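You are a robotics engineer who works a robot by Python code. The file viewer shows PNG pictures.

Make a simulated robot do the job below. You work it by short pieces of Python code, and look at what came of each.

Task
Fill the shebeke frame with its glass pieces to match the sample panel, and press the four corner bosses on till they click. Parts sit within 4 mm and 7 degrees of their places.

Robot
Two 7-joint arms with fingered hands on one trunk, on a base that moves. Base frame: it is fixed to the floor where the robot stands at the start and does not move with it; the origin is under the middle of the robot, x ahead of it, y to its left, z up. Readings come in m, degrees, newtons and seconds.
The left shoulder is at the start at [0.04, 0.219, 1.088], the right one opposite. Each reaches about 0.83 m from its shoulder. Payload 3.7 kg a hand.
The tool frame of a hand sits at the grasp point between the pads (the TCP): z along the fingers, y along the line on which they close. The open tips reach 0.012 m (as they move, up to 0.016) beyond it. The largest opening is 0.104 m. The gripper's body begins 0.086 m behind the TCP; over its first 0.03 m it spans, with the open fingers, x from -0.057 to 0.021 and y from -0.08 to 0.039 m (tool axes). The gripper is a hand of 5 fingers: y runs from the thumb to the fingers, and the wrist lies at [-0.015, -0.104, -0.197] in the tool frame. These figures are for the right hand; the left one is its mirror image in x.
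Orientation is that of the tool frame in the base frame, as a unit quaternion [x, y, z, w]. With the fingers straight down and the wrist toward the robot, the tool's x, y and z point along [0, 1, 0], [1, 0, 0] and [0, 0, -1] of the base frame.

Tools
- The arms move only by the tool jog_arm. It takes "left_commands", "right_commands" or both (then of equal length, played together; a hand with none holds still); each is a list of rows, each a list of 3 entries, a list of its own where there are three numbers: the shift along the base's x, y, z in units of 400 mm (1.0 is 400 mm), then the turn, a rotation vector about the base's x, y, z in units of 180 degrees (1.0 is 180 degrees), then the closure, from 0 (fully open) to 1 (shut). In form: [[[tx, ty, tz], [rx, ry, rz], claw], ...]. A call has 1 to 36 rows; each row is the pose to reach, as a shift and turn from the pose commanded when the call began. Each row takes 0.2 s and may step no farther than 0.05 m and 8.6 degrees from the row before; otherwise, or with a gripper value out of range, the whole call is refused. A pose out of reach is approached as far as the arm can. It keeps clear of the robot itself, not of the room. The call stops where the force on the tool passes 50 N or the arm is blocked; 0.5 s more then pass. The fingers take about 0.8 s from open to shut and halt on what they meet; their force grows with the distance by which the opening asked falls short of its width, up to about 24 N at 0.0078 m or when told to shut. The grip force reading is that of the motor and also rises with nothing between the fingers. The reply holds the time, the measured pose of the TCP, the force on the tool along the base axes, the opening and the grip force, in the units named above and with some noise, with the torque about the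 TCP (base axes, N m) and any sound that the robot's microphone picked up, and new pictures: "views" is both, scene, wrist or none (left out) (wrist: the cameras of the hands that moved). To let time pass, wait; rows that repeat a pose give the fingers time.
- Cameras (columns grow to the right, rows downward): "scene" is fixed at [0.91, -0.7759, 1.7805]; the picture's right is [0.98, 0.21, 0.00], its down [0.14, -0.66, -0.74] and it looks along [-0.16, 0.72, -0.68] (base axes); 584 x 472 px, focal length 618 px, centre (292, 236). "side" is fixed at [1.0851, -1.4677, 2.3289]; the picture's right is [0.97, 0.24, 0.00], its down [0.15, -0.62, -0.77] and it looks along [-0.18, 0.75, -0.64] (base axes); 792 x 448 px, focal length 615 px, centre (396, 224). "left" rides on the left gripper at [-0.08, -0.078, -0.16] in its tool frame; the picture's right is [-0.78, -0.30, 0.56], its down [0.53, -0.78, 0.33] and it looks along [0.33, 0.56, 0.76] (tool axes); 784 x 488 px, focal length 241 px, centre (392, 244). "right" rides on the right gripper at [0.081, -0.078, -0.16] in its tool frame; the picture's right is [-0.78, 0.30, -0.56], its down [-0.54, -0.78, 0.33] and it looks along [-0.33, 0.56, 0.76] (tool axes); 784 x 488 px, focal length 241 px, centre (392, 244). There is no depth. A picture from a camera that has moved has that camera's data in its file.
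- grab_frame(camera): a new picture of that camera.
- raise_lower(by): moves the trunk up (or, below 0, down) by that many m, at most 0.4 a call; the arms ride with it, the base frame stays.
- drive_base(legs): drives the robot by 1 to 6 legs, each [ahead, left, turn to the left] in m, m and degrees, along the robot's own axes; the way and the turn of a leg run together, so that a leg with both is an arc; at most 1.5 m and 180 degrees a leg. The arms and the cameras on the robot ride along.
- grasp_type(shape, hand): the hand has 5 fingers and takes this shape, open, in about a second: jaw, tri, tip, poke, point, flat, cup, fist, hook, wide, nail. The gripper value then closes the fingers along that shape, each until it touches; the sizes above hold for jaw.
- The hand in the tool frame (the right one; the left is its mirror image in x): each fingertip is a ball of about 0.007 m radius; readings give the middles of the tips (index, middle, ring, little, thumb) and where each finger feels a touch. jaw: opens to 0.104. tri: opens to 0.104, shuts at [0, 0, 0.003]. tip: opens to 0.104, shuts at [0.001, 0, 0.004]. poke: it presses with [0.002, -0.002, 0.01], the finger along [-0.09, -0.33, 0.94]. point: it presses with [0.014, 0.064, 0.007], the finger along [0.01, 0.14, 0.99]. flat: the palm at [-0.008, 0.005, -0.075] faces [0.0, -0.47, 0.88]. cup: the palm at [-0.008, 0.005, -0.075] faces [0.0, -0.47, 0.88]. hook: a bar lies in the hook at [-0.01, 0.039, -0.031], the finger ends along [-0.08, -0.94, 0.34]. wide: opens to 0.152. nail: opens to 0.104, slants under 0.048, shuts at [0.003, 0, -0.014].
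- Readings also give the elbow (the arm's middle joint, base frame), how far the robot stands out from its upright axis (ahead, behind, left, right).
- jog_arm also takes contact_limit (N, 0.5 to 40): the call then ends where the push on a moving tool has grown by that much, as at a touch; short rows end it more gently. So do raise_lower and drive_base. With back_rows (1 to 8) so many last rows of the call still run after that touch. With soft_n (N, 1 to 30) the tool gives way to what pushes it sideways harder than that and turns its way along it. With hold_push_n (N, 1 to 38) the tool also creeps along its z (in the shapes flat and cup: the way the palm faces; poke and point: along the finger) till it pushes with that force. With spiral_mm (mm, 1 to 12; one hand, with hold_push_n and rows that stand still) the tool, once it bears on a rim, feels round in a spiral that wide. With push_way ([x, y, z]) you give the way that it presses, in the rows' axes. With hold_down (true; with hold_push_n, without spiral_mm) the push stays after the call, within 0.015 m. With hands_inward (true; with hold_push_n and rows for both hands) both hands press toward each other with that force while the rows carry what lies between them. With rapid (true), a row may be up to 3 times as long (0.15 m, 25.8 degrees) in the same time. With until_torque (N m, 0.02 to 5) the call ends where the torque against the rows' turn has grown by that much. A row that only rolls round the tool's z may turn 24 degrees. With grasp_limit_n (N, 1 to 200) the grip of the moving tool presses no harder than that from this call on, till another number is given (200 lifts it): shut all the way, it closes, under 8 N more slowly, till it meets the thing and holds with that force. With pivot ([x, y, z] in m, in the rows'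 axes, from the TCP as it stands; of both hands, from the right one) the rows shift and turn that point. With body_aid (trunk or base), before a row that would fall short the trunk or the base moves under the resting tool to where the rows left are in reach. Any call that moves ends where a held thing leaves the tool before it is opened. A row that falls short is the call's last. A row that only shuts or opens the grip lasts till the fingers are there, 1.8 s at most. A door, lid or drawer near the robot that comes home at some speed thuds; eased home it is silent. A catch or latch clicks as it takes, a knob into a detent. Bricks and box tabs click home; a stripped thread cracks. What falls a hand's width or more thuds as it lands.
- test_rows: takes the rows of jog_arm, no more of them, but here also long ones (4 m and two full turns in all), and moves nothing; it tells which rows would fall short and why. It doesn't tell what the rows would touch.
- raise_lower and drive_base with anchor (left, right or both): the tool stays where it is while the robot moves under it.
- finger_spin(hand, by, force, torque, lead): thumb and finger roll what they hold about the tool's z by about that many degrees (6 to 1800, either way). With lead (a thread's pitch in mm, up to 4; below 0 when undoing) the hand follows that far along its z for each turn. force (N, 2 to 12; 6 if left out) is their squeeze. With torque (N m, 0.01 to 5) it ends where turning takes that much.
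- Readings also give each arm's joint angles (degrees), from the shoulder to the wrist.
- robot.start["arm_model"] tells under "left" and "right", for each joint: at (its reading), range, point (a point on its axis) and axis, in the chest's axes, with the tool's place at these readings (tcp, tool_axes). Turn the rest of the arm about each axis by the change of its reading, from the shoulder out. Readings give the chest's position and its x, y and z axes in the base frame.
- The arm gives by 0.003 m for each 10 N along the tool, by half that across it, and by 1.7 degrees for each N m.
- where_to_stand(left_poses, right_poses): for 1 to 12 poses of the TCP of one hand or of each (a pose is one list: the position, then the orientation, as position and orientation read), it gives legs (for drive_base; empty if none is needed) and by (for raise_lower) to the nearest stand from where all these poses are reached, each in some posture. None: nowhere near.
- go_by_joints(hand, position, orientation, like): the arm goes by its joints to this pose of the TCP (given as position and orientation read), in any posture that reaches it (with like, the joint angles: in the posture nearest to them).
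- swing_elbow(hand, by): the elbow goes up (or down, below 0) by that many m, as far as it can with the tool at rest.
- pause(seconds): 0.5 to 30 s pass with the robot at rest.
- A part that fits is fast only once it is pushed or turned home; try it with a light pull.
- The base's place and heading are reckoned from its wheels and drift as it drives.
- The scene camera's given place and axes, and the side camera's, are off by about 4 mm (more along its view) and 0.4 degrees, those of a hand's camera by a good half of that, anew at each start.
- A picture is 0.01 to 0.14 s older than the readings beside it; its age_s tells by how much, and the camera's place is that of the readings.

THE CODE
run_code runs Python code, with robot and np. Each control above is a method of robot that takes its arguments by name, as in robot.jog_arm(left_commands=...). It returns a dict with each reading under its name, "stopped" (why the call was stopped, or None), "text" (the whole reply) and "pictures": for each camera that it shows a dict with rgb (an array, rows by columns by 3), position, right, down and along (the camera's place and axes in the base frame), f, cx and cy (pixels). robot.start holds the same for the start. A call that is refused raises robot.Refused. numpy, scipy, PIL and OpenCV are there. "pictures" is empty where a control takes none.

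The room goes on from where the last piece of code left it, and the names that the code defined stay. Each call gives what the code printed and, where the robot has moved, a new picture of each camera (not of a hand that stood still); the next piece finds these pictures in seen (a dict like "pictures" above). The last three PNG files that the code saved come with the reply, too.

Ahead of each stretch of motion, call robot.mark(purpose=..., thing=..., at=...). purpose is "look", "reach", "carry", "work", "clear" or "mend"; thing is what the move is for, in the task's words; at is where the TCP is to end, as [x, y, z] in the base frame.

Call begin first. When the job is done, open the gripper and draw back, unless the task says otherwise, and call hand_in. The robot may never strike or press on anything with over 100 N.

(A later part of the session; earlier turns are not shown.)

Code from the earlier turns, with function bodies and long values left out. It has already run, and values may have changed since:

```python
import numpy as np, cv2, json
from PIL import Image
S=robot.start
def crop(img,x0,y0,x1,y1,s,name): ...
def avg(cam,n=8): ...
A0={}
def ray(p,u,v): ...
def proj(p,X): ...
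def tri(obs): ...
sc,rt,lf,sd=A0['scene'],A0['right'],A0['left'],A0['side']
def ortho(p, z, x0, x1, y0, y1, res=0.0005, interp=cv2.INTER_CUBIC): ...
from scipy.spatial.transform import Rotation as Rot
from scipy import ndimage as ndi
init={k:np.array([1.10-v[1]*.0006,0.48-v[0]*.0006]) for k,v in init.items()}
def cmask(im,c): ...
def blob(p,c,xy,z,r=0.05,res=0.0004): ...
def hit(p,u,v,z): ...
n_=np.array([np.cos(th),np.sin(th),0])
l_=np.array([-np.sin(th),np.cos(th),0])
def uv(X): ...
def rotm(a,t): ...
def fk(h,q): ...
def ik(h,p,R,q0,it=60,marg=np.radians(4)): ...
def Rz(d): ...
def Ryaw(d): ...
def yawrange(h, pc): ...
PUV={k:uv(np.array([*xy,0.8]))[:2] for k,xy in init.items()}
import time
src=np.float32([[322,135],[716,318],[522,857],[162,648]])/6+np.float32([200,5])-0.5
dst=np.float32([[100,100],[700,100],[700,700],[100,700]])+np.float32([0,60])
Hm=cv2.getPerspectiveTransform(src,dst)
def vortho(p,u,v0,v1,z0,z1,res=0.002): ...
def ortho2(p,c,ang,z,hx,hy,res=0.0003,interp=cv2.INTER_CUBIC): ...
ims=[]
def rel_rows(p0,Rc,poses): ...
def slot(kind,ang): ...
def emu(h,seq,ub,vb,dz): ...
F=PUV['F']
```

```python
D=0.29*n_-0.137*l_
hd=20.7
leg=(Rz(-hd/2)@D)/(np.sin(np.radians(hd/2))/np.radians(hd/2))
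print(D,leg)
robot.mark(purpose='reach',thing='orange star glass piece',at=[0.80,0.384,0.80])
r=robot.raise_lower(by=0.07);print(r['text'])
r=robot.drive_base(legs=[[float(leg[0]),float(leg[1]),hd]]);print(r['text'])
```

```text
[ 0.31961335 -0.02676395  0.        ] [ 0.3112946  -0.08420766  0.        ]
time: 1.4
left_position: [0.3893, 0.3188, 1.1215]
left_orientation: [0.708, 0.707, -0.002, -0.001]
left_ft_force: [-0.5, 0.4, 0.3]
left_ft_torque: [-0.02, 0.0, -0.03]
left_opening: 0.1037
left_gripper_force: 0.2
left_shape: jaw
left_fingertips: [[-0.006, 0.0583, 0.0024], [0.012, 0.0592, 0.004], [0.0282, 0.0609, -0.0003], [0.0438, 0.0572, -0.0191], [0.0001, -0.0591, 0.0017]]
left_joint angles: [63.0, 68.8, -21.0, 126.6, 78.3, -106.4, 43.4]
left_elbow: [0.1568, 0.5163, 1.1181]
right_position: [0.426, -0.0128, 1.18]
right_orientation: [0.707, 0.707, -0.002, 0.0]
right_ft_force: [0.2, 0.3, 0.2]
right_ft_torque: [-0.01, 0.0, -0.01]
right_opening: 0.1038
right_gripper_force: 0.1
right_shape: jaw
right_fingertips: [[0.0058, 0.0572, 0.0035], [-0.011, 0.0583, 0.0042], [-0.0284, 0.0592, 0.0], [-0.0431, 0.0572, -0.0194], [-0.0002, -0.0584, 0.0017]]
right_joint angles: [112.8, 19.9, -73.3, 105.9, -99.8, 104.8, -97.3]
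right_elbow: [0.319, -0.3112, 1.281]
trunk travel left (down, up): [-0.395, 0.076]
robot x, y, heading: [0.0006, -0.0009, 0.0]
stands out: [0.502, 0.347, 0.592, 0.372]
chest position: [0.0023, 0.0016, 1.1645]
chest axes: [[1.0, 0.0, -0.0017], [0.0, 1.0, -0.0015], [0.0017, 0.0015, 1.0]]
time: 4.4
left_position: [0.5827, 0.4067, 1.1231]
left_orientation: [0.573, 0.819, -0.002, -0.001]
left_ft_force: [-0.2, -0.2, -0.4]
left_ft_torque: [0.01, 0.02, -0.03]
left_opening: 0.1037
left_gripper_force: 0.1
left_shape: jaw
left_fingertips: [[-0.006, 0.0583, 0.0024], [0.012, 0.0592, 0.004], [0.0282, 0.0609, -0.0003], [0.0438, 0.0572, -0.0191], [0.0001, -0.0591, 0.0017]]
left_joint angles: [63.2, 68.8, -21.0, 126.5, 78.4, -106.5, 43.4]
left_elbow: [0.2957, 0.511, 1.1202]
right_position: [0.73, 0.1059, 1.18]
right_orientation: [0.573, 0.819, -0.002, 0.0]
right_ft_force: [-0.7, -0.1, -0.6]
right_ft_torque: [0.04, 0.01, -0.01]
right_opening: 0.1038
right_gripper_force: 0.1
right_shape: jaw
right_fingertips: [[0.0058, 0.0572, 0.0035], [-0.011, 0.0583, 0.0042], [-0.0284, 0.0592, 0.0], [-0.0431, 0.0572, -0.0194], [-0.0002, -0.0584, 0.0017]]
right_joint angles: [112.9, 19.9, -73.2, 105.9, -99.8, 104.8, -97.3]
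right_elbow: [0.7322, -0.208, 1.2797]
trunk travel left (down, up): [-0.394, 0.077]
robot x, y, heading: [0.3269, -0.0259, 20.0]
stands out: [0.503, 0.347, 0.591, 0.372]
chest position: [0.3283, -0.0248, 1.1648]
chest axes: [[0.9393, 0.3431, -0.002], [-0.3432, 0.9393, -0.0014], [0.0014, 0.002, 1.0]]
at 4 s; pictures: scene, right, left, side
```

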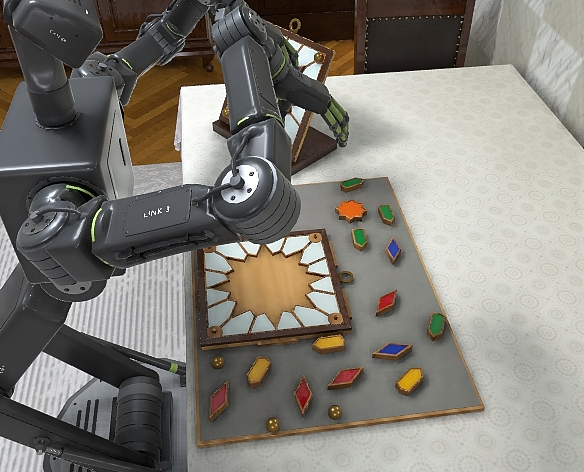

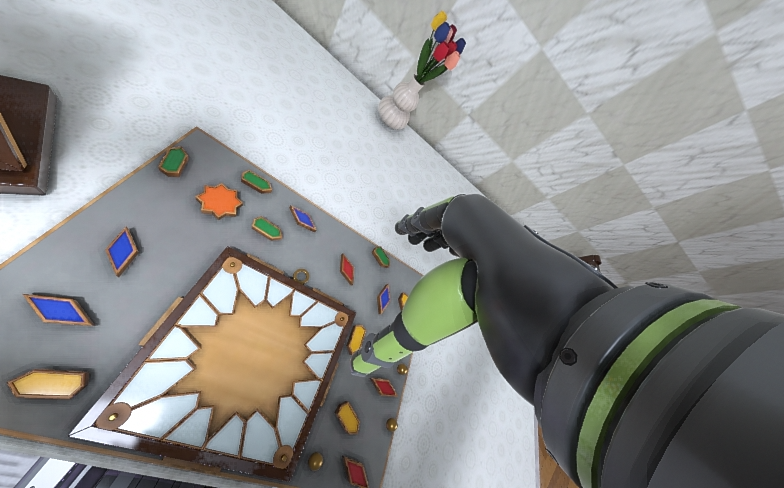

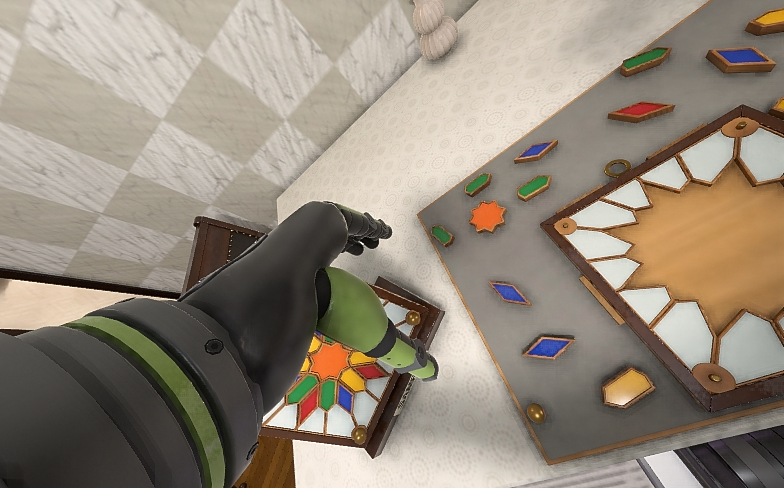

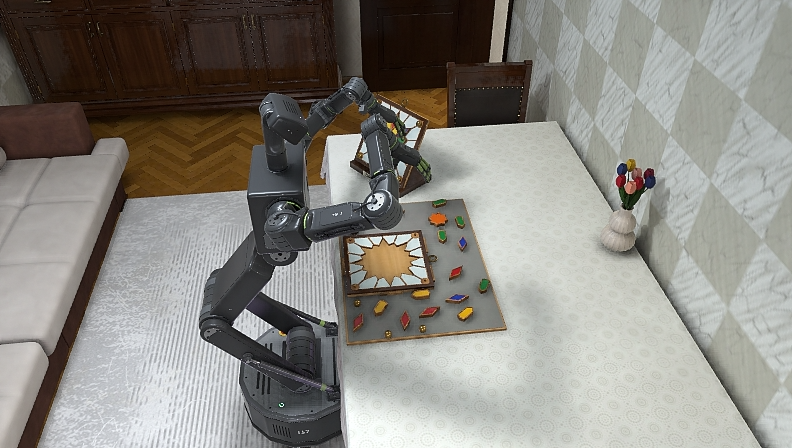

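```python
lib=r'''
import numpy as np, cv2
from scipy.spatial.transform import Rotation as Rot
def poly_inset(P,d):
    # CCW polygon, positive d shrinks
    P=np.asarray(P,float);n=len(P);E=np.roll(P,-1,0)-P;E/=np.linalg.norm(E,axis=1)[:,None]
    N=np.stack([-E[:,1],E[:,0]],-1);d=np.broadcast_to(d,(n,));out=[]
    for i in range(n):
        A=np.array([N[i-1],N[i]]);b=np.array([d[i-1],d[i]])
        out.append(P[i]+(np.linalg.solve(A,b) if abs(np.linalg.det(A))>1e-6 else N[i]*d[i]))
    return np.array(out)
c22,s22=np.cos(np.pi/8),np.sin(np.pi/8)
def pol(r,a): return np.array([r*np.cos(np.radians(a)),r*np.sin(np.radians(a))])
def nominal(kind,R,a):
    # outline about its own reference point (x along the piece), and the reference's radius in the frame
    if kind=='S': return np.array([pol(R if i%2==0 else R*0.76537,22.5*i) for i in range(16)]),0.0
    if kind=='D': return np.array([[a*c22,0],[0,a*s22],[-a*c22,0],[0,-a*s22]]),R+a*c22
    w=R*s22;x0=R*0.76537;x1=R*c22;x2=x1+a;x3=x2+w
    P=np.array([[x3,0],[x2,w],[x1,w],[x0,0],[x1,-w],[x2,-w]]);rc=0.5*(x0+x3)-0.0022
    return P-[rc,0],rc
def kindof(k): return 'S' if k[0]=='O' else ('D' if k[0] in 'RB' else 'P')
def lift(P,z): return np.c_[P,np.full(len(P),z)]
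def piece_faces(k,T,G,cam,l0=1):
    # T: 4x4 pose of the piece's top centre
    P,_=nominal(kindof(k),G['R'],G['a']);P=poly_inset(P,G['ins']);Q=poly_inset(P,G['rim'])
    w=lambda X:X@T[:3,:3].T+T[:3,3]
    top=w(lift(P,0));bot=w(lift(P,-G['H']));qi=w(lift(Q,0));qg=w(lift(Q,-G['rec']))
    F=[(l0,[qi]),(l0+1,[qg])];n=len(P);sides=[]
    for i in range(n):
        j=(i+1)%n;e=top[j]-top[i];nn=np.cross(e,T[:3,2]);m=(top[i]+top[j])/2
        if nn@(cam-m)>0: sides.append((-np.linalg.norm(cam-m),l0+3+i,np.array([top[i],top[j],bot[j],bot[i]])))
    sides.sort(key=lambda s:s[0])
    F+=[(s[1],[s[2]]) for s in sides];F.append((l0+2,[top,qi]))
    return F,top,bot
def projp(p,X):
    X=np.atleast_2d(X)-p['position'];z=np.maximum(X@p['along'],0.02)
    return np.stack([p['cx']+p['f']*(X@p['right'])/z,p['cy']+p['f']*(X@p['down'])/z],-1)
def raster(p,faces,roi,ss):
    x0,y0,x1,y1=roi;L=np.zeros(((y1-y0)*ss,(x1-x0)*ss),np.uint8)
    for lab,cs in faces:
        cv2.fillPoly(L,[np.round(((projp(p,c)-[x0,y0])*ss-0.5)*16).astype(np.int32) for c in cs],int(lab),cv2.LINE_8,4)
    return L
def cover(L,ss,labs,sig):
    h,w=L.shape[0]//ss,L.shape[1]//ss
    return np.stack([cv2.GaussianBlur(cv2.resize((L==k).astype(np.float32),(w,h),interpolation=cv2.INTER_AREA),(0,0),sig) for k in labs],-1)
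def paint(L,ss,lut,sig):
    h,w=L.shape[0]//ss,L.shape[1]//ss
    return cv2.GaussianBlur(cv2.resize(lut[L],(w,h),interpolation=cv2.INTER_AREA),(0,0),sig)
CM=np.array([[0.18,0.35,0.07],[0.7,-0.7,0],[0.35,0.35,-0.7]],np.float32)
def TT(x,y,z,yaw,rx=0,ry=0):
    T=np.eye(4);T[:3,:3]=(Rot.from_rotvec([0,0,np.radians(yaw)])*Rot.from_rotvec(np.radians([rx,ry,0]))).as_matrix();T[:3,3]=[x,y,z];return T
def linearise(p,ff,x,steps,roi,mask,ss=5,extra=None,hub=10.,pre=0.6,sig=0.75):
    # ff(x)->(camera,faces). returns JtJ, Jtr, rms, picture
    x0,y0,x1,y1=roi
    im=cv2.GaussianBlur(p['rgb'][y0:y1,x0:x1].astype(np.float32),(0,0),pre)@CM.T
    cam,faces=ff(x);L=raster(cam,faces,roi,ss)
    labs=np.unique(L);C=cover(L,ss,labs,sig);m=mask
    A=C[m];
    if extra is not None: A=np.c_[A,extra(C,labs)[m]]
    y=im[m];w=np.ones(len(y))
    for it in range(4):
        Aw=A*w[:,None];M=Aw.T@A+1e-3*np.eye(A.shape[1]);col=np.linalg.solve(M,Aw.T@y+1e-3*y.mean(0)[None]*(np.arange(A.shape[1])<len(labs))[:,None])
        r=y-A@col;e=np.linalg.norm(r,axis=1);w=1/(1+(e/hub)**2)
    lut=np.zeros((256,3),np.float32);lut[:]=y.mean(0);lut[labs]=col[:len(labs)]
    J=[]
    for i,s in enumerate(steps):
        if s==0: J.append(np.zeros_like(y));continue
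        d=np.zeros(len(x));d[i]=s
        a=paint(raster(*ff(x+d),roi,ss),ss,lut,sig);b=paint(raster(*ff(x-d),roi,ss),ss,lut,sig)
        g=(a-b)[m]/(2*s);g=g-A@np.linalg.solve(M,Aw.T@g);J.append(g)
    J=np.array(J)*np.sqrt(w)[None,:,None];J=J.reshape(len(x),-1);rw=(r*np.sqrt(w)[:,None]).ravel()
    syn=im.copy();syn[m]=A@col;Ci=np.linalg.inv(CM)
    return J@J.T,J@rw,float(np.sqrt(np.mean(np.minimum(e,3*hub)**2))),(np.clip(im@Ci.T,0,255).astype(np.uint8),np.clip(syn@Ci.T,0,255).astype(np.uint8))
'''
open('lib.py','w').write(lib);exec(lib)
G=dict(R=0.042,a=0.04546,ins=0.001,rim=0.003,H=0.017,rec=0.001)
def piece_roi(p,k,T,G,pad=5,occ=None):
    F,top,bot=piece_faces(k,T,G,p['position']);q=projp(p,np.r_[top,bot]);Hh,Ww=p['rgb'].shape[:2]
    roi=(max(int(q[:,0].min())-pad-3,0),max(int(q[:,1].min())-pad-3,0),min(int(q[:,0].max())+pad+4,Ww),min(int(q[:,1].max())+pad+4,Hh))
    if roi[2]-roi[0]<12 or roi[3]-roi[1]<12: return None
    sil=(raster(p,F,roi,1)>0).astype(np.uint8)
    ker=cv2.getStructuringElement(cv2.MORPH_ELLIPSE,(2*abs(pad)+1,)*2)
    m=(cv2.dilate(sil,ker) if pad>=0 else cv2.erode(sil,ker))>0
    if occ is not None: m&=~occ[roi[1]:roi[3],roi[0]:roi[2]]
    foot=(raster(p,[(1,[bot])],roi,1)>0).astype(np.float32)
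    sca=p['f']/np.linalg.norm(T[:3,3]-p['position'])
    yy,xx=np.mgrid[0:sil.shape[0],0:sil.shape[1]];xx=xx/sil.shape[1]-.5;yy=yy/sil.shape[0]-.5
    sh=cv2.GaussianBlur(foot,(0,0),0.004*sca)
    def extra(C,labs):
        b=C[...,0] if labs[0]==0 else 0*xx
        return np.stack([b*xx,b*yy,b*sh,b*sh*xx,b*sh*yy],-1)
    return roi,m,extra
def fit_piece(p,k,x,G,free=(1,1,0,1),it=6,pad=5,occ=None,hub=10.):
    x=np.array(x,float);sca=np.linalg.norm(x[:3]-p['position'])/p['f']
    st=np.array([.4*sca,.4*sca,.4*sca,np.degrees(.4*sca/0.03)])*free;fr=np.array(free)>0
    for i in range(it):
        rr=piece_roi(p,k,TT(*x),G,pad,occ)
        if rr is None or rr[1].sum()<100: return None,99,None
        roi,m,ex=rr
        big=i<it-3
        A,b,rms,pic=linearise(p,lambda x:(p,piece_faces(k,TT(*x),G,p['position'])[0]),x,st,roi,m,5,ex,hub=2*hub if big else hub,pre=1.5 if big else .6,sig=1.55 if big else .75)
        x[fr]+=1.2*np.linalg.solve(A[np.ix_(fr,fr)]*(1+1e-4*np.eye(fr.sum())),b[fr])
    return x,rms,pic
def sheet(pics,name,s=3,W=1400):
    rows=[];cur=[];w=0
    for a,b in pics:
        t=np.hstack([a,b]);t=cv2.resize(t,None,fx=s,fy=s,interpolation=cv2.INTER_CUBIC)
        if w+t.shape[1]>W and cur: rows.append(cur);cur=[];w=0
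        cur.append(t);w+=t.shape[1]+4
    rows.append(cur);W=max(W,max(t.shape[1] for r in rows for t in r))
    out=np.zeros((sum(max(t.shape[0] for t in r)+4 for r in rows),W,3),np.uint8);y=0
    for r in rows:
        x=0
        for t in r: out[y:y+t.shape[0],x:x+t.shape[1]]=t;x+=t.shape[1]+4
        y+=max(t.shape[0] for t in r)+4
    Image.fromarray(out).save(name)
A1={c:avg(c,5)[0] for c in ['left','right']}
ang0=dict(G1=38,G2=-66,G3=-73,G4=-98,O=0,B1=97,B2=26,B3=51,B4=106,R1=63,R2=44,R3=100,R4=82,Y1=58,Y2=-156,Y3=-102,Y4=124)
t=time.time();pics=[];FITS={}
for k in ['O','G2','G3','B1','B3','B4','R1']:
    for nm,p in [('l1',A1['left']),('r1',A1['right'])]:
        b=blob(p,k[0],init[k],0.80)
        x,rms,pic=fit_piece(p,k,[*b['c'],0.80,ang0[k]],G);pics.append(pic);FITS[k,nm]=x
        print(k,nm,np.round(x,4),round(rms,1))
print(time.time()-t);sheet(pics,'a.png',4)
```

```text
O l1 [0.7964 0.3805 0.8    5.3553] 6.5
O r1 [0.802  0.3845 0.8    5.4046] 7.2
G2 l1 [  0.8836   0.3878   0.8    -66.6189] 6.6
G2 r1 [  0.8901   0.3917   0.8    -66.7746] 6.4
G3 l1 [  0.8315   0.2856   0.8    -74.4469] 8.0
G3 r1 [  0.8369   0.2887   0.8    -72.5737] 8.6
B1 l1 [ 0.913   0.2633  0.8    95.908 ] 7.3
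B1 r1 [ 0.919   0.266   0.8    96.3181] 6.3
B3 l1 [ 0.6305  0.3694  0.8    51.33  ] 6.4
B3 r1 [ 0.6347  0.3738  0.8    50.9572] 11.2
B4 l1 [  0.5378   0.3298   0.8    105.5042] 11.5
B4 r1 [  0.5413   0.334    0.8    105.0759] 13.6
R1 l1 [ 0.915   0.1012  0.8    65.2169] 6.0
R1 r1 [ 0.92    0.1029  0.8    64.6831] 4.7
4.845609426498413
at 4 s; pictures: a.png
```

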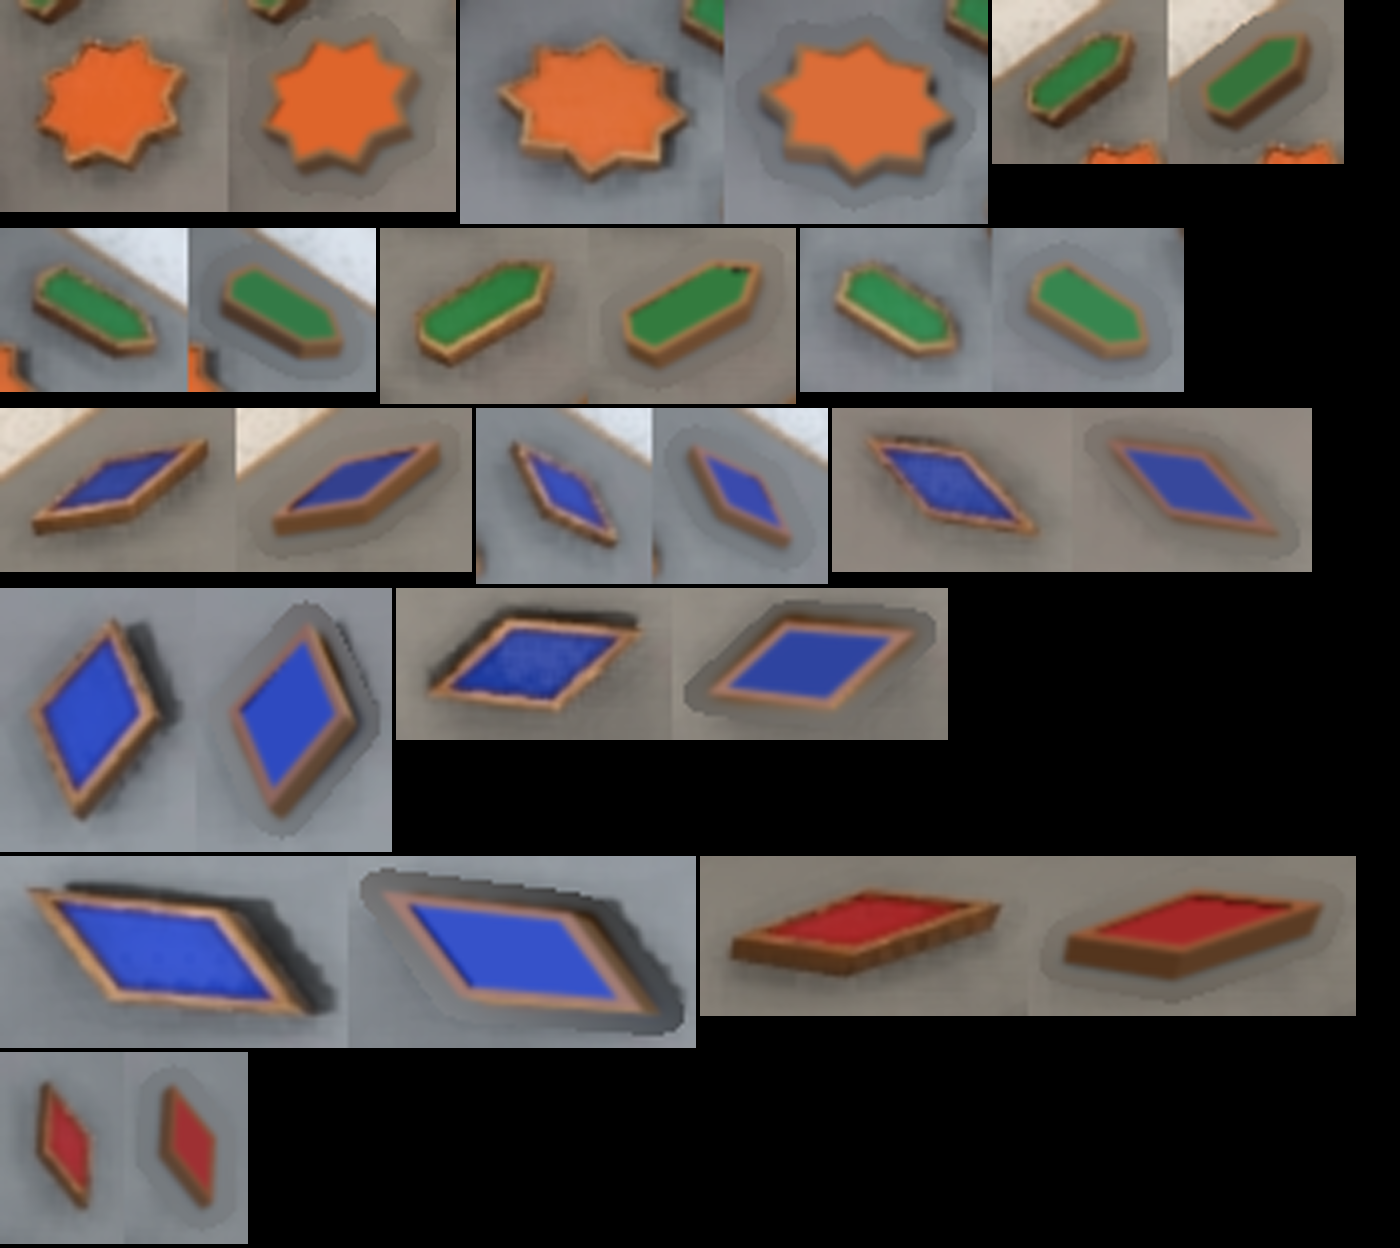

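```python
lib2=r'''
def cavity(R,a):
    out=[]
    for k in range(8):
        A=45*k;Rm=Rot.from_rotvec([0,0,np.radians(A)]).as_matrix()[:2,:2]
        sh=np.array([R+a*c22,a*s22]);rp=R*c22+a+R*s22
        out+=[Rm@[R+2*a*c22,0],Rm@sh,pol(rp,A+22.5),pol(np.linalg.norm(sh),A+45-np.degrees(np.arctan2(sh[1],sh[0])))]
    return np.array(out)
def circ(c,r,n=20): return np.array(c)+np.array([pol(r,360*i/n) for i in range(n)])
_fc={}
def frame_geo(G):
    key=tuple(G[k] for k in ['R','a','g0','b1','b2','hs'])
    if key in _fc: return _fc[key]
    C=cavity(G['R'],G['a']);Co=poly_inset(C,-G['g0']);W=[];hs=G['hs']
    for i in range(16):
        p0,p1,p2=C[2*i],C[2*i+1],C[(2*i+2)%32]
        e0=p0/np.abs(p0).max()*hs;e2=p2/np.abs(p2).max()*hs
        W.append(poly_inset([p0,e0,e2,p2,p1],[G['b2'],0.0,G['b2'],G['b1'],G['b1']]))
    _fc[key]=(Co,W);return Co,W
def sq(h): return np.array([[h,h],[-h,h],[-h,-h],[h,-h]])
def frame_faces(T,G,cam):
    w=lambda X:X@T[:3,:3].T+T[:3,3]
    Co,W=frame_geo(G);top=w(lift(Co,0));bot=w(lift(Co,-G['dep']));hs=G['hs'];ho=G['ho']
    F=[(1,[w(lift(sq(hs),0))])];sides=[]
    for i in range(32):
        j=(i+1)%32;e=top[j]-top[i];nn=-np.cross(e,T[:3,2]);m=(top[i]+top[j])/2
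        if nn@(cam-m)>0:
            d=Co[j]-Co[i];kk=int(round(np.degrees(np.arctan2(d[1],d[0]))/22.5))%16
            sides.append((-np.linalg.norm(cam-m),10+kk,np.array([top[i],top[j],bot[j],bot[i]])))
    sides.sort(key=lambda s:s[0]);F+=[(s[1],[s[2]]) for s in sides]
    F.append((2,[w(lift(sq(ho),0)),top]))
    for i,P in enumerate(W): F.append((30+i,[w(lift(P,-G['wr']))]))
    for c in sq(G['pin']):
        F.append((4,[w(lift(circ(c,G['pr']),G['ph']))]))
    ti=w(lift(sq(G['hi']),G['hb']));bi=w(lift(sq(G['hi']),0))
    for i in range(4):
        j=(i+1)%4;nn=-np.cross(ti[j]-ti[i],T[:3,2])
        if nn@(cam-ti[i])>0: F.append((6,[np.array([ti[i],ti[j],bi[j],bi[i]])]))
    F.append((7,[w(lift(sq(ho),G['hb'])),ti]))
    return F
def frame_roi(p,T,G,occ=None,half=0.143):
    w=lambda X:X@T[:3,:3].T+T[:3,3]
    g=np.linspace(-half,half,9);U,V=np.meshgrid(g,g);X=w(np.c_[U.ravel(),V.ravel(),0*U.ravel()])
    Hh,Ww=p['rgb'].shape[:2]
    vv,uu=np.mgrid[0:Hh,0:Ww]+.5
    d=p['along']+p['right']*((uu-p['cx'])/p['f'])[...,None]+p['down']*((vv-p['cy'])/p['f'])[...,None]
    t=(T[2,3]-p['position'][2])/np.minimum(d[...,2],-1e-3);Q=(p['position']+d*t[...,None]-T[:3,3])@T[:3,:3]
    m=(np.abs(Q[...,:2]).max(-1)<half)&(d[...,2]<-0.05)
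    m&=np.linalg.norm(np.abs(Q[...,:2])-G['pin'],axis=-1)>0.011
    if occ is not None: m&=~occ
    m[:2]=0;m[-2:]=0;m[:,:2]=0;m[:,-2:]=0
    if m.sum()<500: return None
    rr,cc=np.nonzero(m);roi=(max(cc.min()-3,0),max(rr.min()-3,0),min(cc.max()+4,Ww),min(rr.max()+4,Hh))
    sl=np.s_[roi[1]:roi[3],roi[0]:roi[2]];Q=Q[sl]/0.15
    rad=np.linalg.norm(Q[...,:2],axis=-1)
    def extra(C,labs):
        out=[]
        for k in (1,2,7):
            if k in labs:
                b=C[...,list(labs).index(k)];out+=[b*Q[...,0],b*Q[...,1],b*rad**2]
        return np.stack(out,-1)
    return roi,m[sl],extra
'''
open('lib2.py','w').write(lib2);exec(lib2)
G.update(g0=0.0,b1=0.0025,b2=0.002,hs=0.135,ho=0.15,hi=0.137,hb=0.003,dep=0.006,wr=0.0,pin=0.1235,pr=0.015,ph=0.001)
def handmask(p,hand,op=None):
    im=cv2.GaussianBlur(p['rgb'],(0,0),1.0);hsv=cv2.cvtColor(im,cv2.COLOR_RGB2HSV).astype(int);h,s,v=hsv[...,0],hsv[...,1],hsv[...,2]
    m=((h>30)&(h<52)&(s>70))|((v<95)&(s<75))|(v<35)
    m=cv2.morphologyEx(m.astype(np.uint8),cv2.MORPH_CLOSE,np.ones((7,7)));m=cv2.morphologyEx(m,cv2.MORPH_OPEN,np.ones((5,5)))
    lab,n=ndi.label(m);seed=lab[400,700] if hand=='right' else lab[400,84]
    seeds={lab[y,x if hand=='right' else 783-x] for x,y in [(700,400),(520,300),(450,290),(600,350),(500,330)]}-{0}
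    return cv2.dilate(ndi.binary_fill_holes(np.isin(lab,list(seeds))).astype(np.uint8),cv2.getStructuringElement(cv2.MORPH_ELLIPSE,(9,9)))>0
def fit_frame(p,x,G,occ=None,free=(1,1,1,1,0,0),gk=(),it=5,ss=3,coarse=2):
    x=np.r_[np.array(x,float),[G[k] for k in gk]];sca=np.linalg.norm(x[:3]-p['position'])/p['f']
    sa=np.degrees(.5*sca/0.1)
    st=np.r_[np.array([.5*sca,.5*sca,.5*sca,sa,sa,sa])*free,[.5*sca]*len(gk)];fr=st>0
    def ff(x):
        g=dict(G);g.update(zip(gk,x[6:]));return p,frame_faces(TT(*x[:6]),g,p['position'])
    for i in range(it):
        rr=frame_roi(p,TT(*x[:6]),G,occ)
        if rr is None: return None,99,None,None
        roi,m,ex=rr;big=i<coarse
        s2=st.copy()
        if big: s2[6:]=0
        f2=s2>0
        A,b,rms,pic=linearise(p,ff,x,s2,roi,m,ss,ex,hub=25 if big else 12,pre=2 if big else .6,sig=2.05 if big else .75)
        x[f2]+=1.15*np.linalg.solve(A[np.ix_(f2,f2)]*(1+1e-4*np.eye(f2.sum())),b[f2])
    return x,rms,pic,A
t=time.time();pics=[]
gk=('g0','b1','b2','hs','hi','hb','dep','wr','pin','pr')
for nm,p,h,x0 in [('r0',A0['right'],'right',(0.662,0.101)),('l0',A0['left'],'left',(0.657,0.103)),('r1',A1['right'],'right',(0.663,0.102)),('l1',A1['left'],'left',(0.658,0.099))]:
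    x,rms,pic,A=fit_frame(p,[*x0,0.804,20.8,0,0],G,handmask(p,h),gk=gk,it=9,coarse=3);pics.append(pic)
    print(nm,np.round(x[:6],4),dict(zip(gk,np.round(x[6:]*1000,2))),round(rms,1),time.time()-t)
sheet(pics,'a.png',2)
```

```text
r0 [ 0.6642  0.0992  0.8026 20.8813  0.      0.    ] {'g0': np.float64(-0.53), 'b1': np.float64(3.16), 'b2': np.float64(3.14), 'hs': np.float64(134.56), 'hi': np.float64(138.4), 'hb': np.float64(1.46), 'dep': np.float64(5.59), 'wr': np.float64(0.24), 'pin': np.float64(123.82), 'pr': np.float64(16.47)} 6.3 7.8438873291015625
l0 [ 0.6632  0.099   0.7971 21.177   0.      0.    ] {'g0': np.float64(0.02), 'b1': np.float64(3.69), 'b2': np.float64(3.55), 'hs': np.float64(135.12), 'hi': np.float64(139.16), 'hb': np.float64(4.0), 'dep': np.float64(5.87), 'wr': np.float64(-0.22), 'pin': np.float64(123.93), 'pr': np.float64(16.37)} 7.2 16.727155208587646
r1 [ 0.6644  0.1009  0.8004 20.696   0.      0.    ] {'g0': np.float64(-2.47), 'b1': np.float64(3.15), 'b2': np.float64(3.1), 'hs': np.float64(134.67), 'hi': np.float64(136.55), 'hb': np.float64(0.88), 'dep': np.float64(8.52), 'wr': np.float64(0.96), 'pin': np.float64(123.09), 'pr': np.float64(15.75)} 9.6 28.836156606674194
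l1 [ 0.662   0.0965  0.7963 20.8388  0.      0.    ] {'g0': np.float64(-0.56), 'b1': np.float64(3.53), 'b2': np.float64(3.29), 'hs': np.float64(134.91), 'hi': np.float64(137.9), 'hb': np.float64(0.1), 'dep': np.float64(6.19), 'wr': np.float64(0.21), 'pin': np.float64(124.25), 'pr': np.float64(17.09)} 7.1 41.76910614967346
at 4 s; pictures: a.png
```

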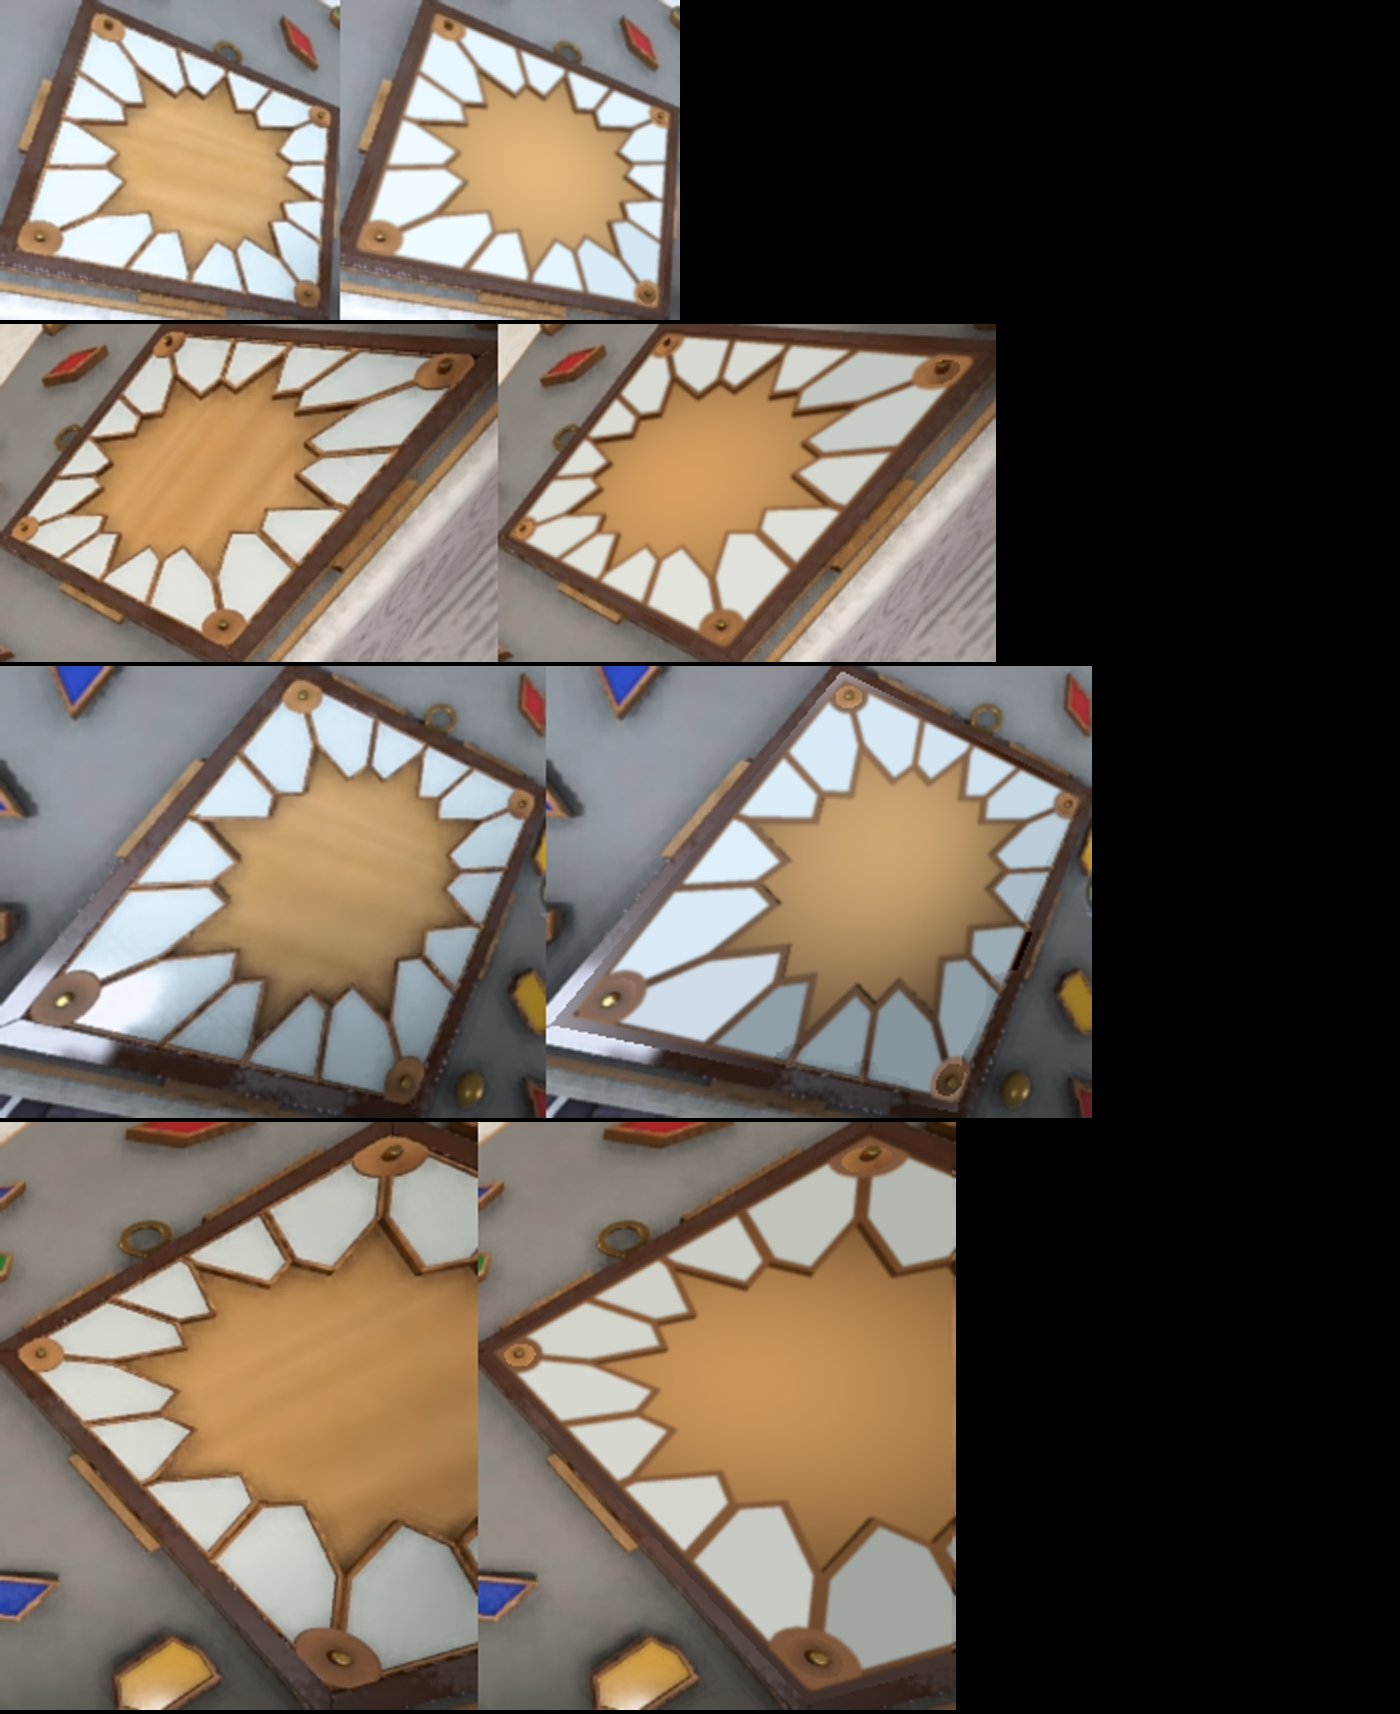

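```python
G.update(g0=0.0,b1=0.0033,b2=0.0032,hs=0.135,hi=0.138,hb=0.001,dep=0.006,pin=0.124,pr=0.0165)
r=robot.grasp_type(shape='tip',hand='left')
r=robot.grasp_type(shape='tip',hand='right');print(r['text'])
LAST=r
g=robot.grab_frame(camera='left');print(g.keys(),{k:v for k,v in g['pictures']['left'].items() if k!='rgb'})
```

```text
time: 6.2
left_position: [0.5824, 0.4066, 1.1232]
left_orientation: [0.573, 0.819, -0.002, 0.0]
left_ft_force: [-1.4, 0.6, -1.0]
left_ft_torque: [0.01, 0.0, 0.02]
left_opening: 0.1039
left_gripper_force: 0.0
left_shape: tip
left_fingertips: [[0.0, 0.0579, 0.0023], [0.0085, -0.0046, -0.0467], [0.0241, -0.0061, -0.0552], [0.0355, -0.008, -0.0611], [0.0, -0.0605, 0.0021]]
left_joint angles: [63.2, 68.8, -21.0, 126.5, 78.4, -106.5, 43.4]
left_elbow: [0.2998, 0.5079, 1.1182]
right_position: [0.7299, 0.1074, 1.181]
right_orientation: [0.573, 0.819, -0.001, 0.0]
right_ft_force: [0.4, -0.5, -0.6]
right_ft_torque: [0.0, 0.0, 0.01]
right_opening: 0.1029
right_gripper_force: 0.0
right_shape: tip
right_fingertips: [[0.0001, 0.0584, 0.0031], [-0.0085, -0.0047, -0.0453], [-0.0257, -0.0068, -0.0518], [-0.0374, -0.0085, -0.0563], [-0.0002, -0.0584, 0.0017]]
right_joint angles: [112.9, 19.9, -73.2, 105.9, -99.8, 104.8, -97.3]
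right_elbow: [0.7328, -0.208, 1.2806]
trunk travel left (down, up): [-0.394, 0.077]
robot x, y, heading: [0.3269, -0.026, 20.0]
stands out: [0.493, 0.347, 0.591, 0.371]
chest position: [0.3278, -0.0249, 1.1648]
chest axes: [[0.9393, 0.3432, -0.0016], [-0.3432, 0.9393, -0.0015], [0.001, 0.0019, 1.0]]
dict_keys(['stopped', 'text', 'taken', 'pictures']) {'position': array([0.5362, 0.3049, 1.2816]), 'right': array([-0.0131, -0.8324, -0.554 ]), 'down': array([-0.9138,  0.2348, -0.3313]), 'along': array([ 0.4059,  0.5019, -0.7637]), 'f': 241.1, 'cx': 392.0, 'cy': 244.0, 'age_s': 0.129}
at 6 s; pictures: scene, side
```

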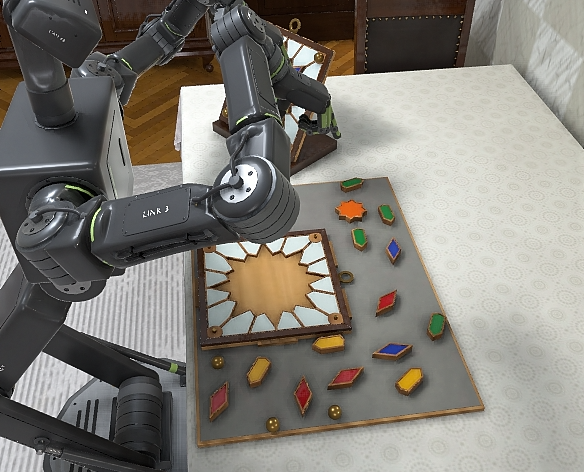

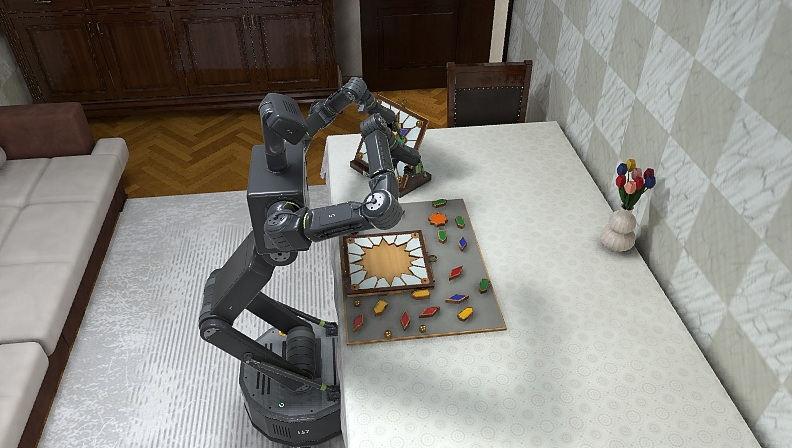

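```python
lib3=r'''
PAIRS={'left':[],'right':[]}
def camT(p):
    T=np.eye(4);T[:3,:3]=Rot.from_matrix(np.array([p['right'],p['down'],p['along']]).T).as_matrix();T[:3,3]=p['position'];return T
def readT(r,h):
    T=np.eye(4);T[:3,:3]=Rot.from_quat(r[h+'_orientation']).as_matrix();T[:3,3]=r[h+'_position'];return T
def addpair(r,h,p=None):
    if p is None: p=robot.grab_frame(camera=h)['pictures'][h]
    PAIRS[h].append(np.linalg.inv(readT(r,h))@camT(p))
def mount(h):
    M=np.array(PAIRS[h]);T=np.eye(4);T[:3,:3]=Rot.from_matrix(M[:,:3,:3]).mean().as_matrix();T[:3,3]=M[:,:3,3].mean(0);return T
def toolT(h,p=None):
    if p is None: p=robot.grab_frame(camera=h)['pictures'][h]
    return camT(p)@np.linalg.inv(MNT[h])
def yawof(R): return float(np.degrees(np.arctan2(R[1,1],R[0,1])))
def pose(p,yaw,tilt=0):
    T=np.eye(4);T[:3,:3]=Ryaw(yaw)@rotm(np.array([0,1.,0]),np.radians(tilt));T[:3,3]=p;return T
def clawof(op): return float(np.clip(1-op/0.104,0,1))
CLAW={'left':0.0,'right':0.0}
def dense(T0,c0,wps,n=40):
    # wps: (T, claw) ; rotation goes the short way between successive waypoints
    P=[np.r_[T0[:3,3],0,c0]];Rs=[T0[:3,:3]]
    for i,(T,c) in enumerate(wps): P.append(np.r_[T[:3,3],i+1,c]);Rs.append(T[:3,:3])
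    P=np.array(P);out=[P[0]]
    for i in range(1,len(P)):
        a,b=P[i-1],P[i]
        if i<len(P)-1:
            c=P[i+1];l1=max(np.linalg.norm((b-a)[:3]),1e-6);l2=max(np.linalg.norm((c-b)[:3]),1e-6);r=min(l1,l2)*0.5
            s=b+(a-b)*min(r/l1,.5);e=b+(c-b)*min(r/l2,.5);st=out[-1]
            out+=[st+(s-st)*t for t in np.linspace(0,1,n)[1:]]
            out+=[(1-t)**2*s+2*t*(1-t)*b+t*t*e for t in np.linspace(0,1,n)[1:]]
        else:
            st=out[-1];out+=[st+(b-st)*t for t in np.linspace(0,1,n)[1:]]
    out=np.array(out)
    from scipy.spatial.transform import Slerp
    sl=Slerp(np.arange(len(Rs)),Rot.from_matrix(Rs))
    R=sl(np.clip(out[:,3],0,len(Rs)-1))
    dp=np.linalg.norm(np.diff(out[:,:3],axis=0),axis=1);dr=np.degrees((R[1:]*R[:-1].inv()).magnitude())
    cost=np.r_[0,np.cumsum(np.maximum(np.maximum(dp/0.042,dr/7.8),np.abs(np.diff(out[:,4]))/0.3)+1e-9)]
    return out,sl,cost
def ease(N):
    v=np.ones(N)
    for i,f in enumerate([0.45,0.8]):
        if N>i: v[i]=min(v[i],f)
    for i,f in enumerate([0.25,0.55,0.85]):
        if N>i: v[N-1-i]=min(v[N-1-i],f)
    return v
def nrows(L):
    N=1
    while ease(N).sum()<L: N+=1
    return N
def make_rows(T0,d,N):
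    out,sl,cost=d;v=ease(N);s=np.cumsum(v)/v.sum()*cost[-1]
    X=np.stack([np.interp(s,cost,out[:,j]) for j in range(5)],-1);R=sl(np.clip(X[:,3],0,sl.times[-1])).as_matrix()
    return rel_rows(T0[:3,3],T0[:3,:3],[(X[i,:3],R[i],np.clip(X[i,4],0,1)) for i in range(N)])
def plan(**W):
    T0={h:toolT(h) for h in W};D={h:dense(T0[h],CLAW[h],W[h]) for h in W}
    N=max(nrows(D[h][2][-1]) for h in W)
    return {h+'_commands':make_rows(T0[h],D[h],N) for h in W}
def brief(r,hs=('left','right')):
    print('t',r['time'],'stopped',r['stopped'],'chest z',r['chest position'][2])
    for h in hs:
        T=toolT(h);ft=np.array(r[h+'_fingertips'])
        print(' ',h,np.round(T[:3,3],4),'yaw %.1f'%yawof(T[:3,:3]),'z-axis',np.round(T[:3,2],3),'F',r[h+'_ft_force'],'open',r[h+'_opening'],'grip',r[h+'_gripper_force'],'idx',ft[0],'thumb',ft[4],'q',r[h+'_joint angles'],'elb',r[h+'_elbow'])
    known=('time','left_','right_','trunk travel','robot x','stands out','chest ')
    for l in r['text'].split('\n'):
        if not l.startswith(known) or 'touch' in l: print('  >',l)
def run(rows,test=True,**kw):
    global LAST
    if test:
        t=robot.test_rows(**rows)['text']
        if not t.startswith('every row'): print('NOT RUN:',t);return None
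    r=robot.jog_arm(**rows,**kw);LAST=r
    for h in ('left','right'):
        if h+'_commands' in rows: CLAW[h]=rows[h+'_commands'][-1][2]
        addpair(r,h)
    brief(r,[k[:-9] for k in rows]);return r
'''
open('lib3.py','w').write(lib3);exec(lib3)
for h in ('left','right'):
    addpair(S,h,S['pictures'][h]);addpair(LAST,h)
MNT={h:mount(h) for h in PAIRS}
for h in MNT: print(h,[np.round(M[:3,3],4) for M in PAIRS[h]],A1[h]['position'],robot.grab_frame(camera=h)['pictures'][h]['position'])
rows=plan(left=[(pose([0.74,0.375,0.99],24),0.1),(pose([0.799,0.382,0.85],27.9),clawof(0.082))],
          right=[(pose([0.93,0.04,1.02],5),0.3),(pose([1.024,0.063,0.85],-8),clawof(0.046))])
print(len(rows['left_commands']),robot.test_rows(**rows)['text'])
```

```text
left [array([-0.0799, -0.0791, -0.1592]), array([-0.0801, -0.0788, -0.158 ])] [0.5366 0.305  1.2816] [0.5362 0.3049 1.2816]
right [array([ 0.0801, -0.0781, -0.1587]), array([ 0.0801, -0.0779, -0.1611])] [0.6305 0.1563 1.34  ] [0.6295 0.1562 1.3421]
13 every row is in reach
left fingertips at the last pose, as now bent (base frame): [[0.849, 0.408, 0.848], [0.79, 0.387, 0.897], [0.78, 0.4, 0.905], [0.774, 0.409, 0.911], [0.745, 0.353, 0.847]]
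right fingertips at the last pose, as now bent (base frame): [[1.081, 0.052, 0.845], [1.019, 0.052, 0.893], [1.013, 0.037, 0.9], [1.01, 0.025, 0.904], [0.965, 0.069, 0.846]]
at 6 s; pictures: scene, side
```

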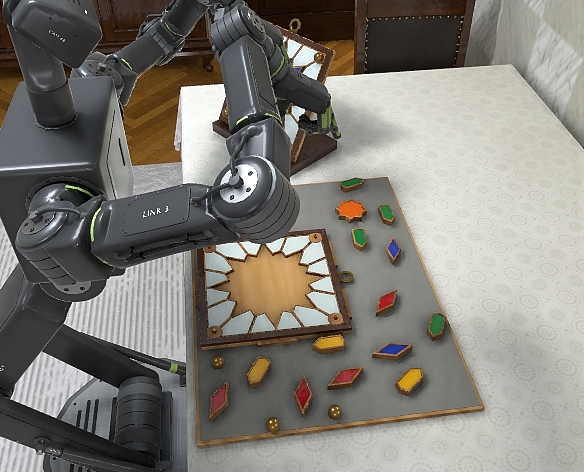

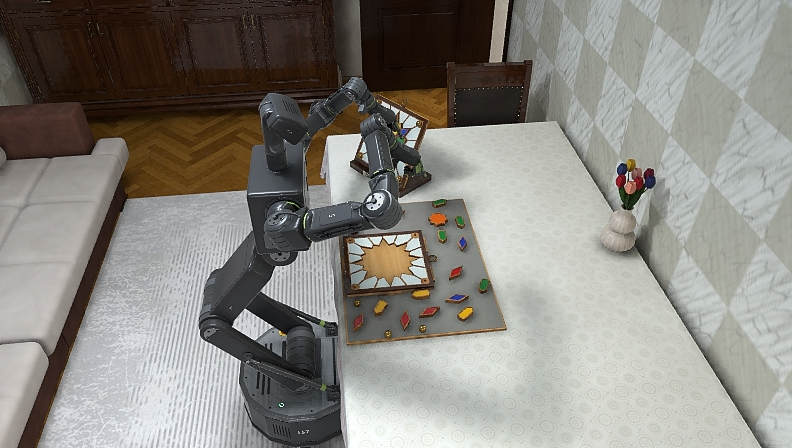

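```python
robot.mark(purpose='reach',thing='orange star glass piece',at=[0.799,0.382,0.85])
r=run(rows)
A2={c:avg(c,5)[0] for c in ['left','right']}
```

```text
t 9.9 stopped None chest z 1.1646
  left [0.7998 0.3797 0.849 ] yaw 28.0 z-axis [-0.002 -0.001 -1.   ] F [-0.3, 0.3, 0.0] open 0.0806 grip 0.1 idx [-0.0006  0.0484  0.0036] thumb [ 0.0002 -0.0488  0.0031] q [50.4, 37.9, -53.3, 92.8, 31.3, -75.8, 51.2] elb [0.4214, 0.4343, 1.0019]
  right [1.0257 0.0625 0.8491] yaw -8.0 z-axis [ 0.    -0.003 -1.   ] F [0.2, -0.4, 0.5] open 0.0458 grip 0.0 idx [0.0005 0.0294 0.0031] thumb [ 0.     -0.0308  0.002 ] q [80.7, 14.7, -96.7, 52.1, -128.9, 65.7, -101.7] elb [0.7493, -0.1691, 1.1058]
  > left joints allow a turn about the tool's z of: [120.0, -120.0]
  > right joints allow a turn about the tool's z of: [30.0, -50.0]
at 10 s; pictures: scene, right, left, side
```

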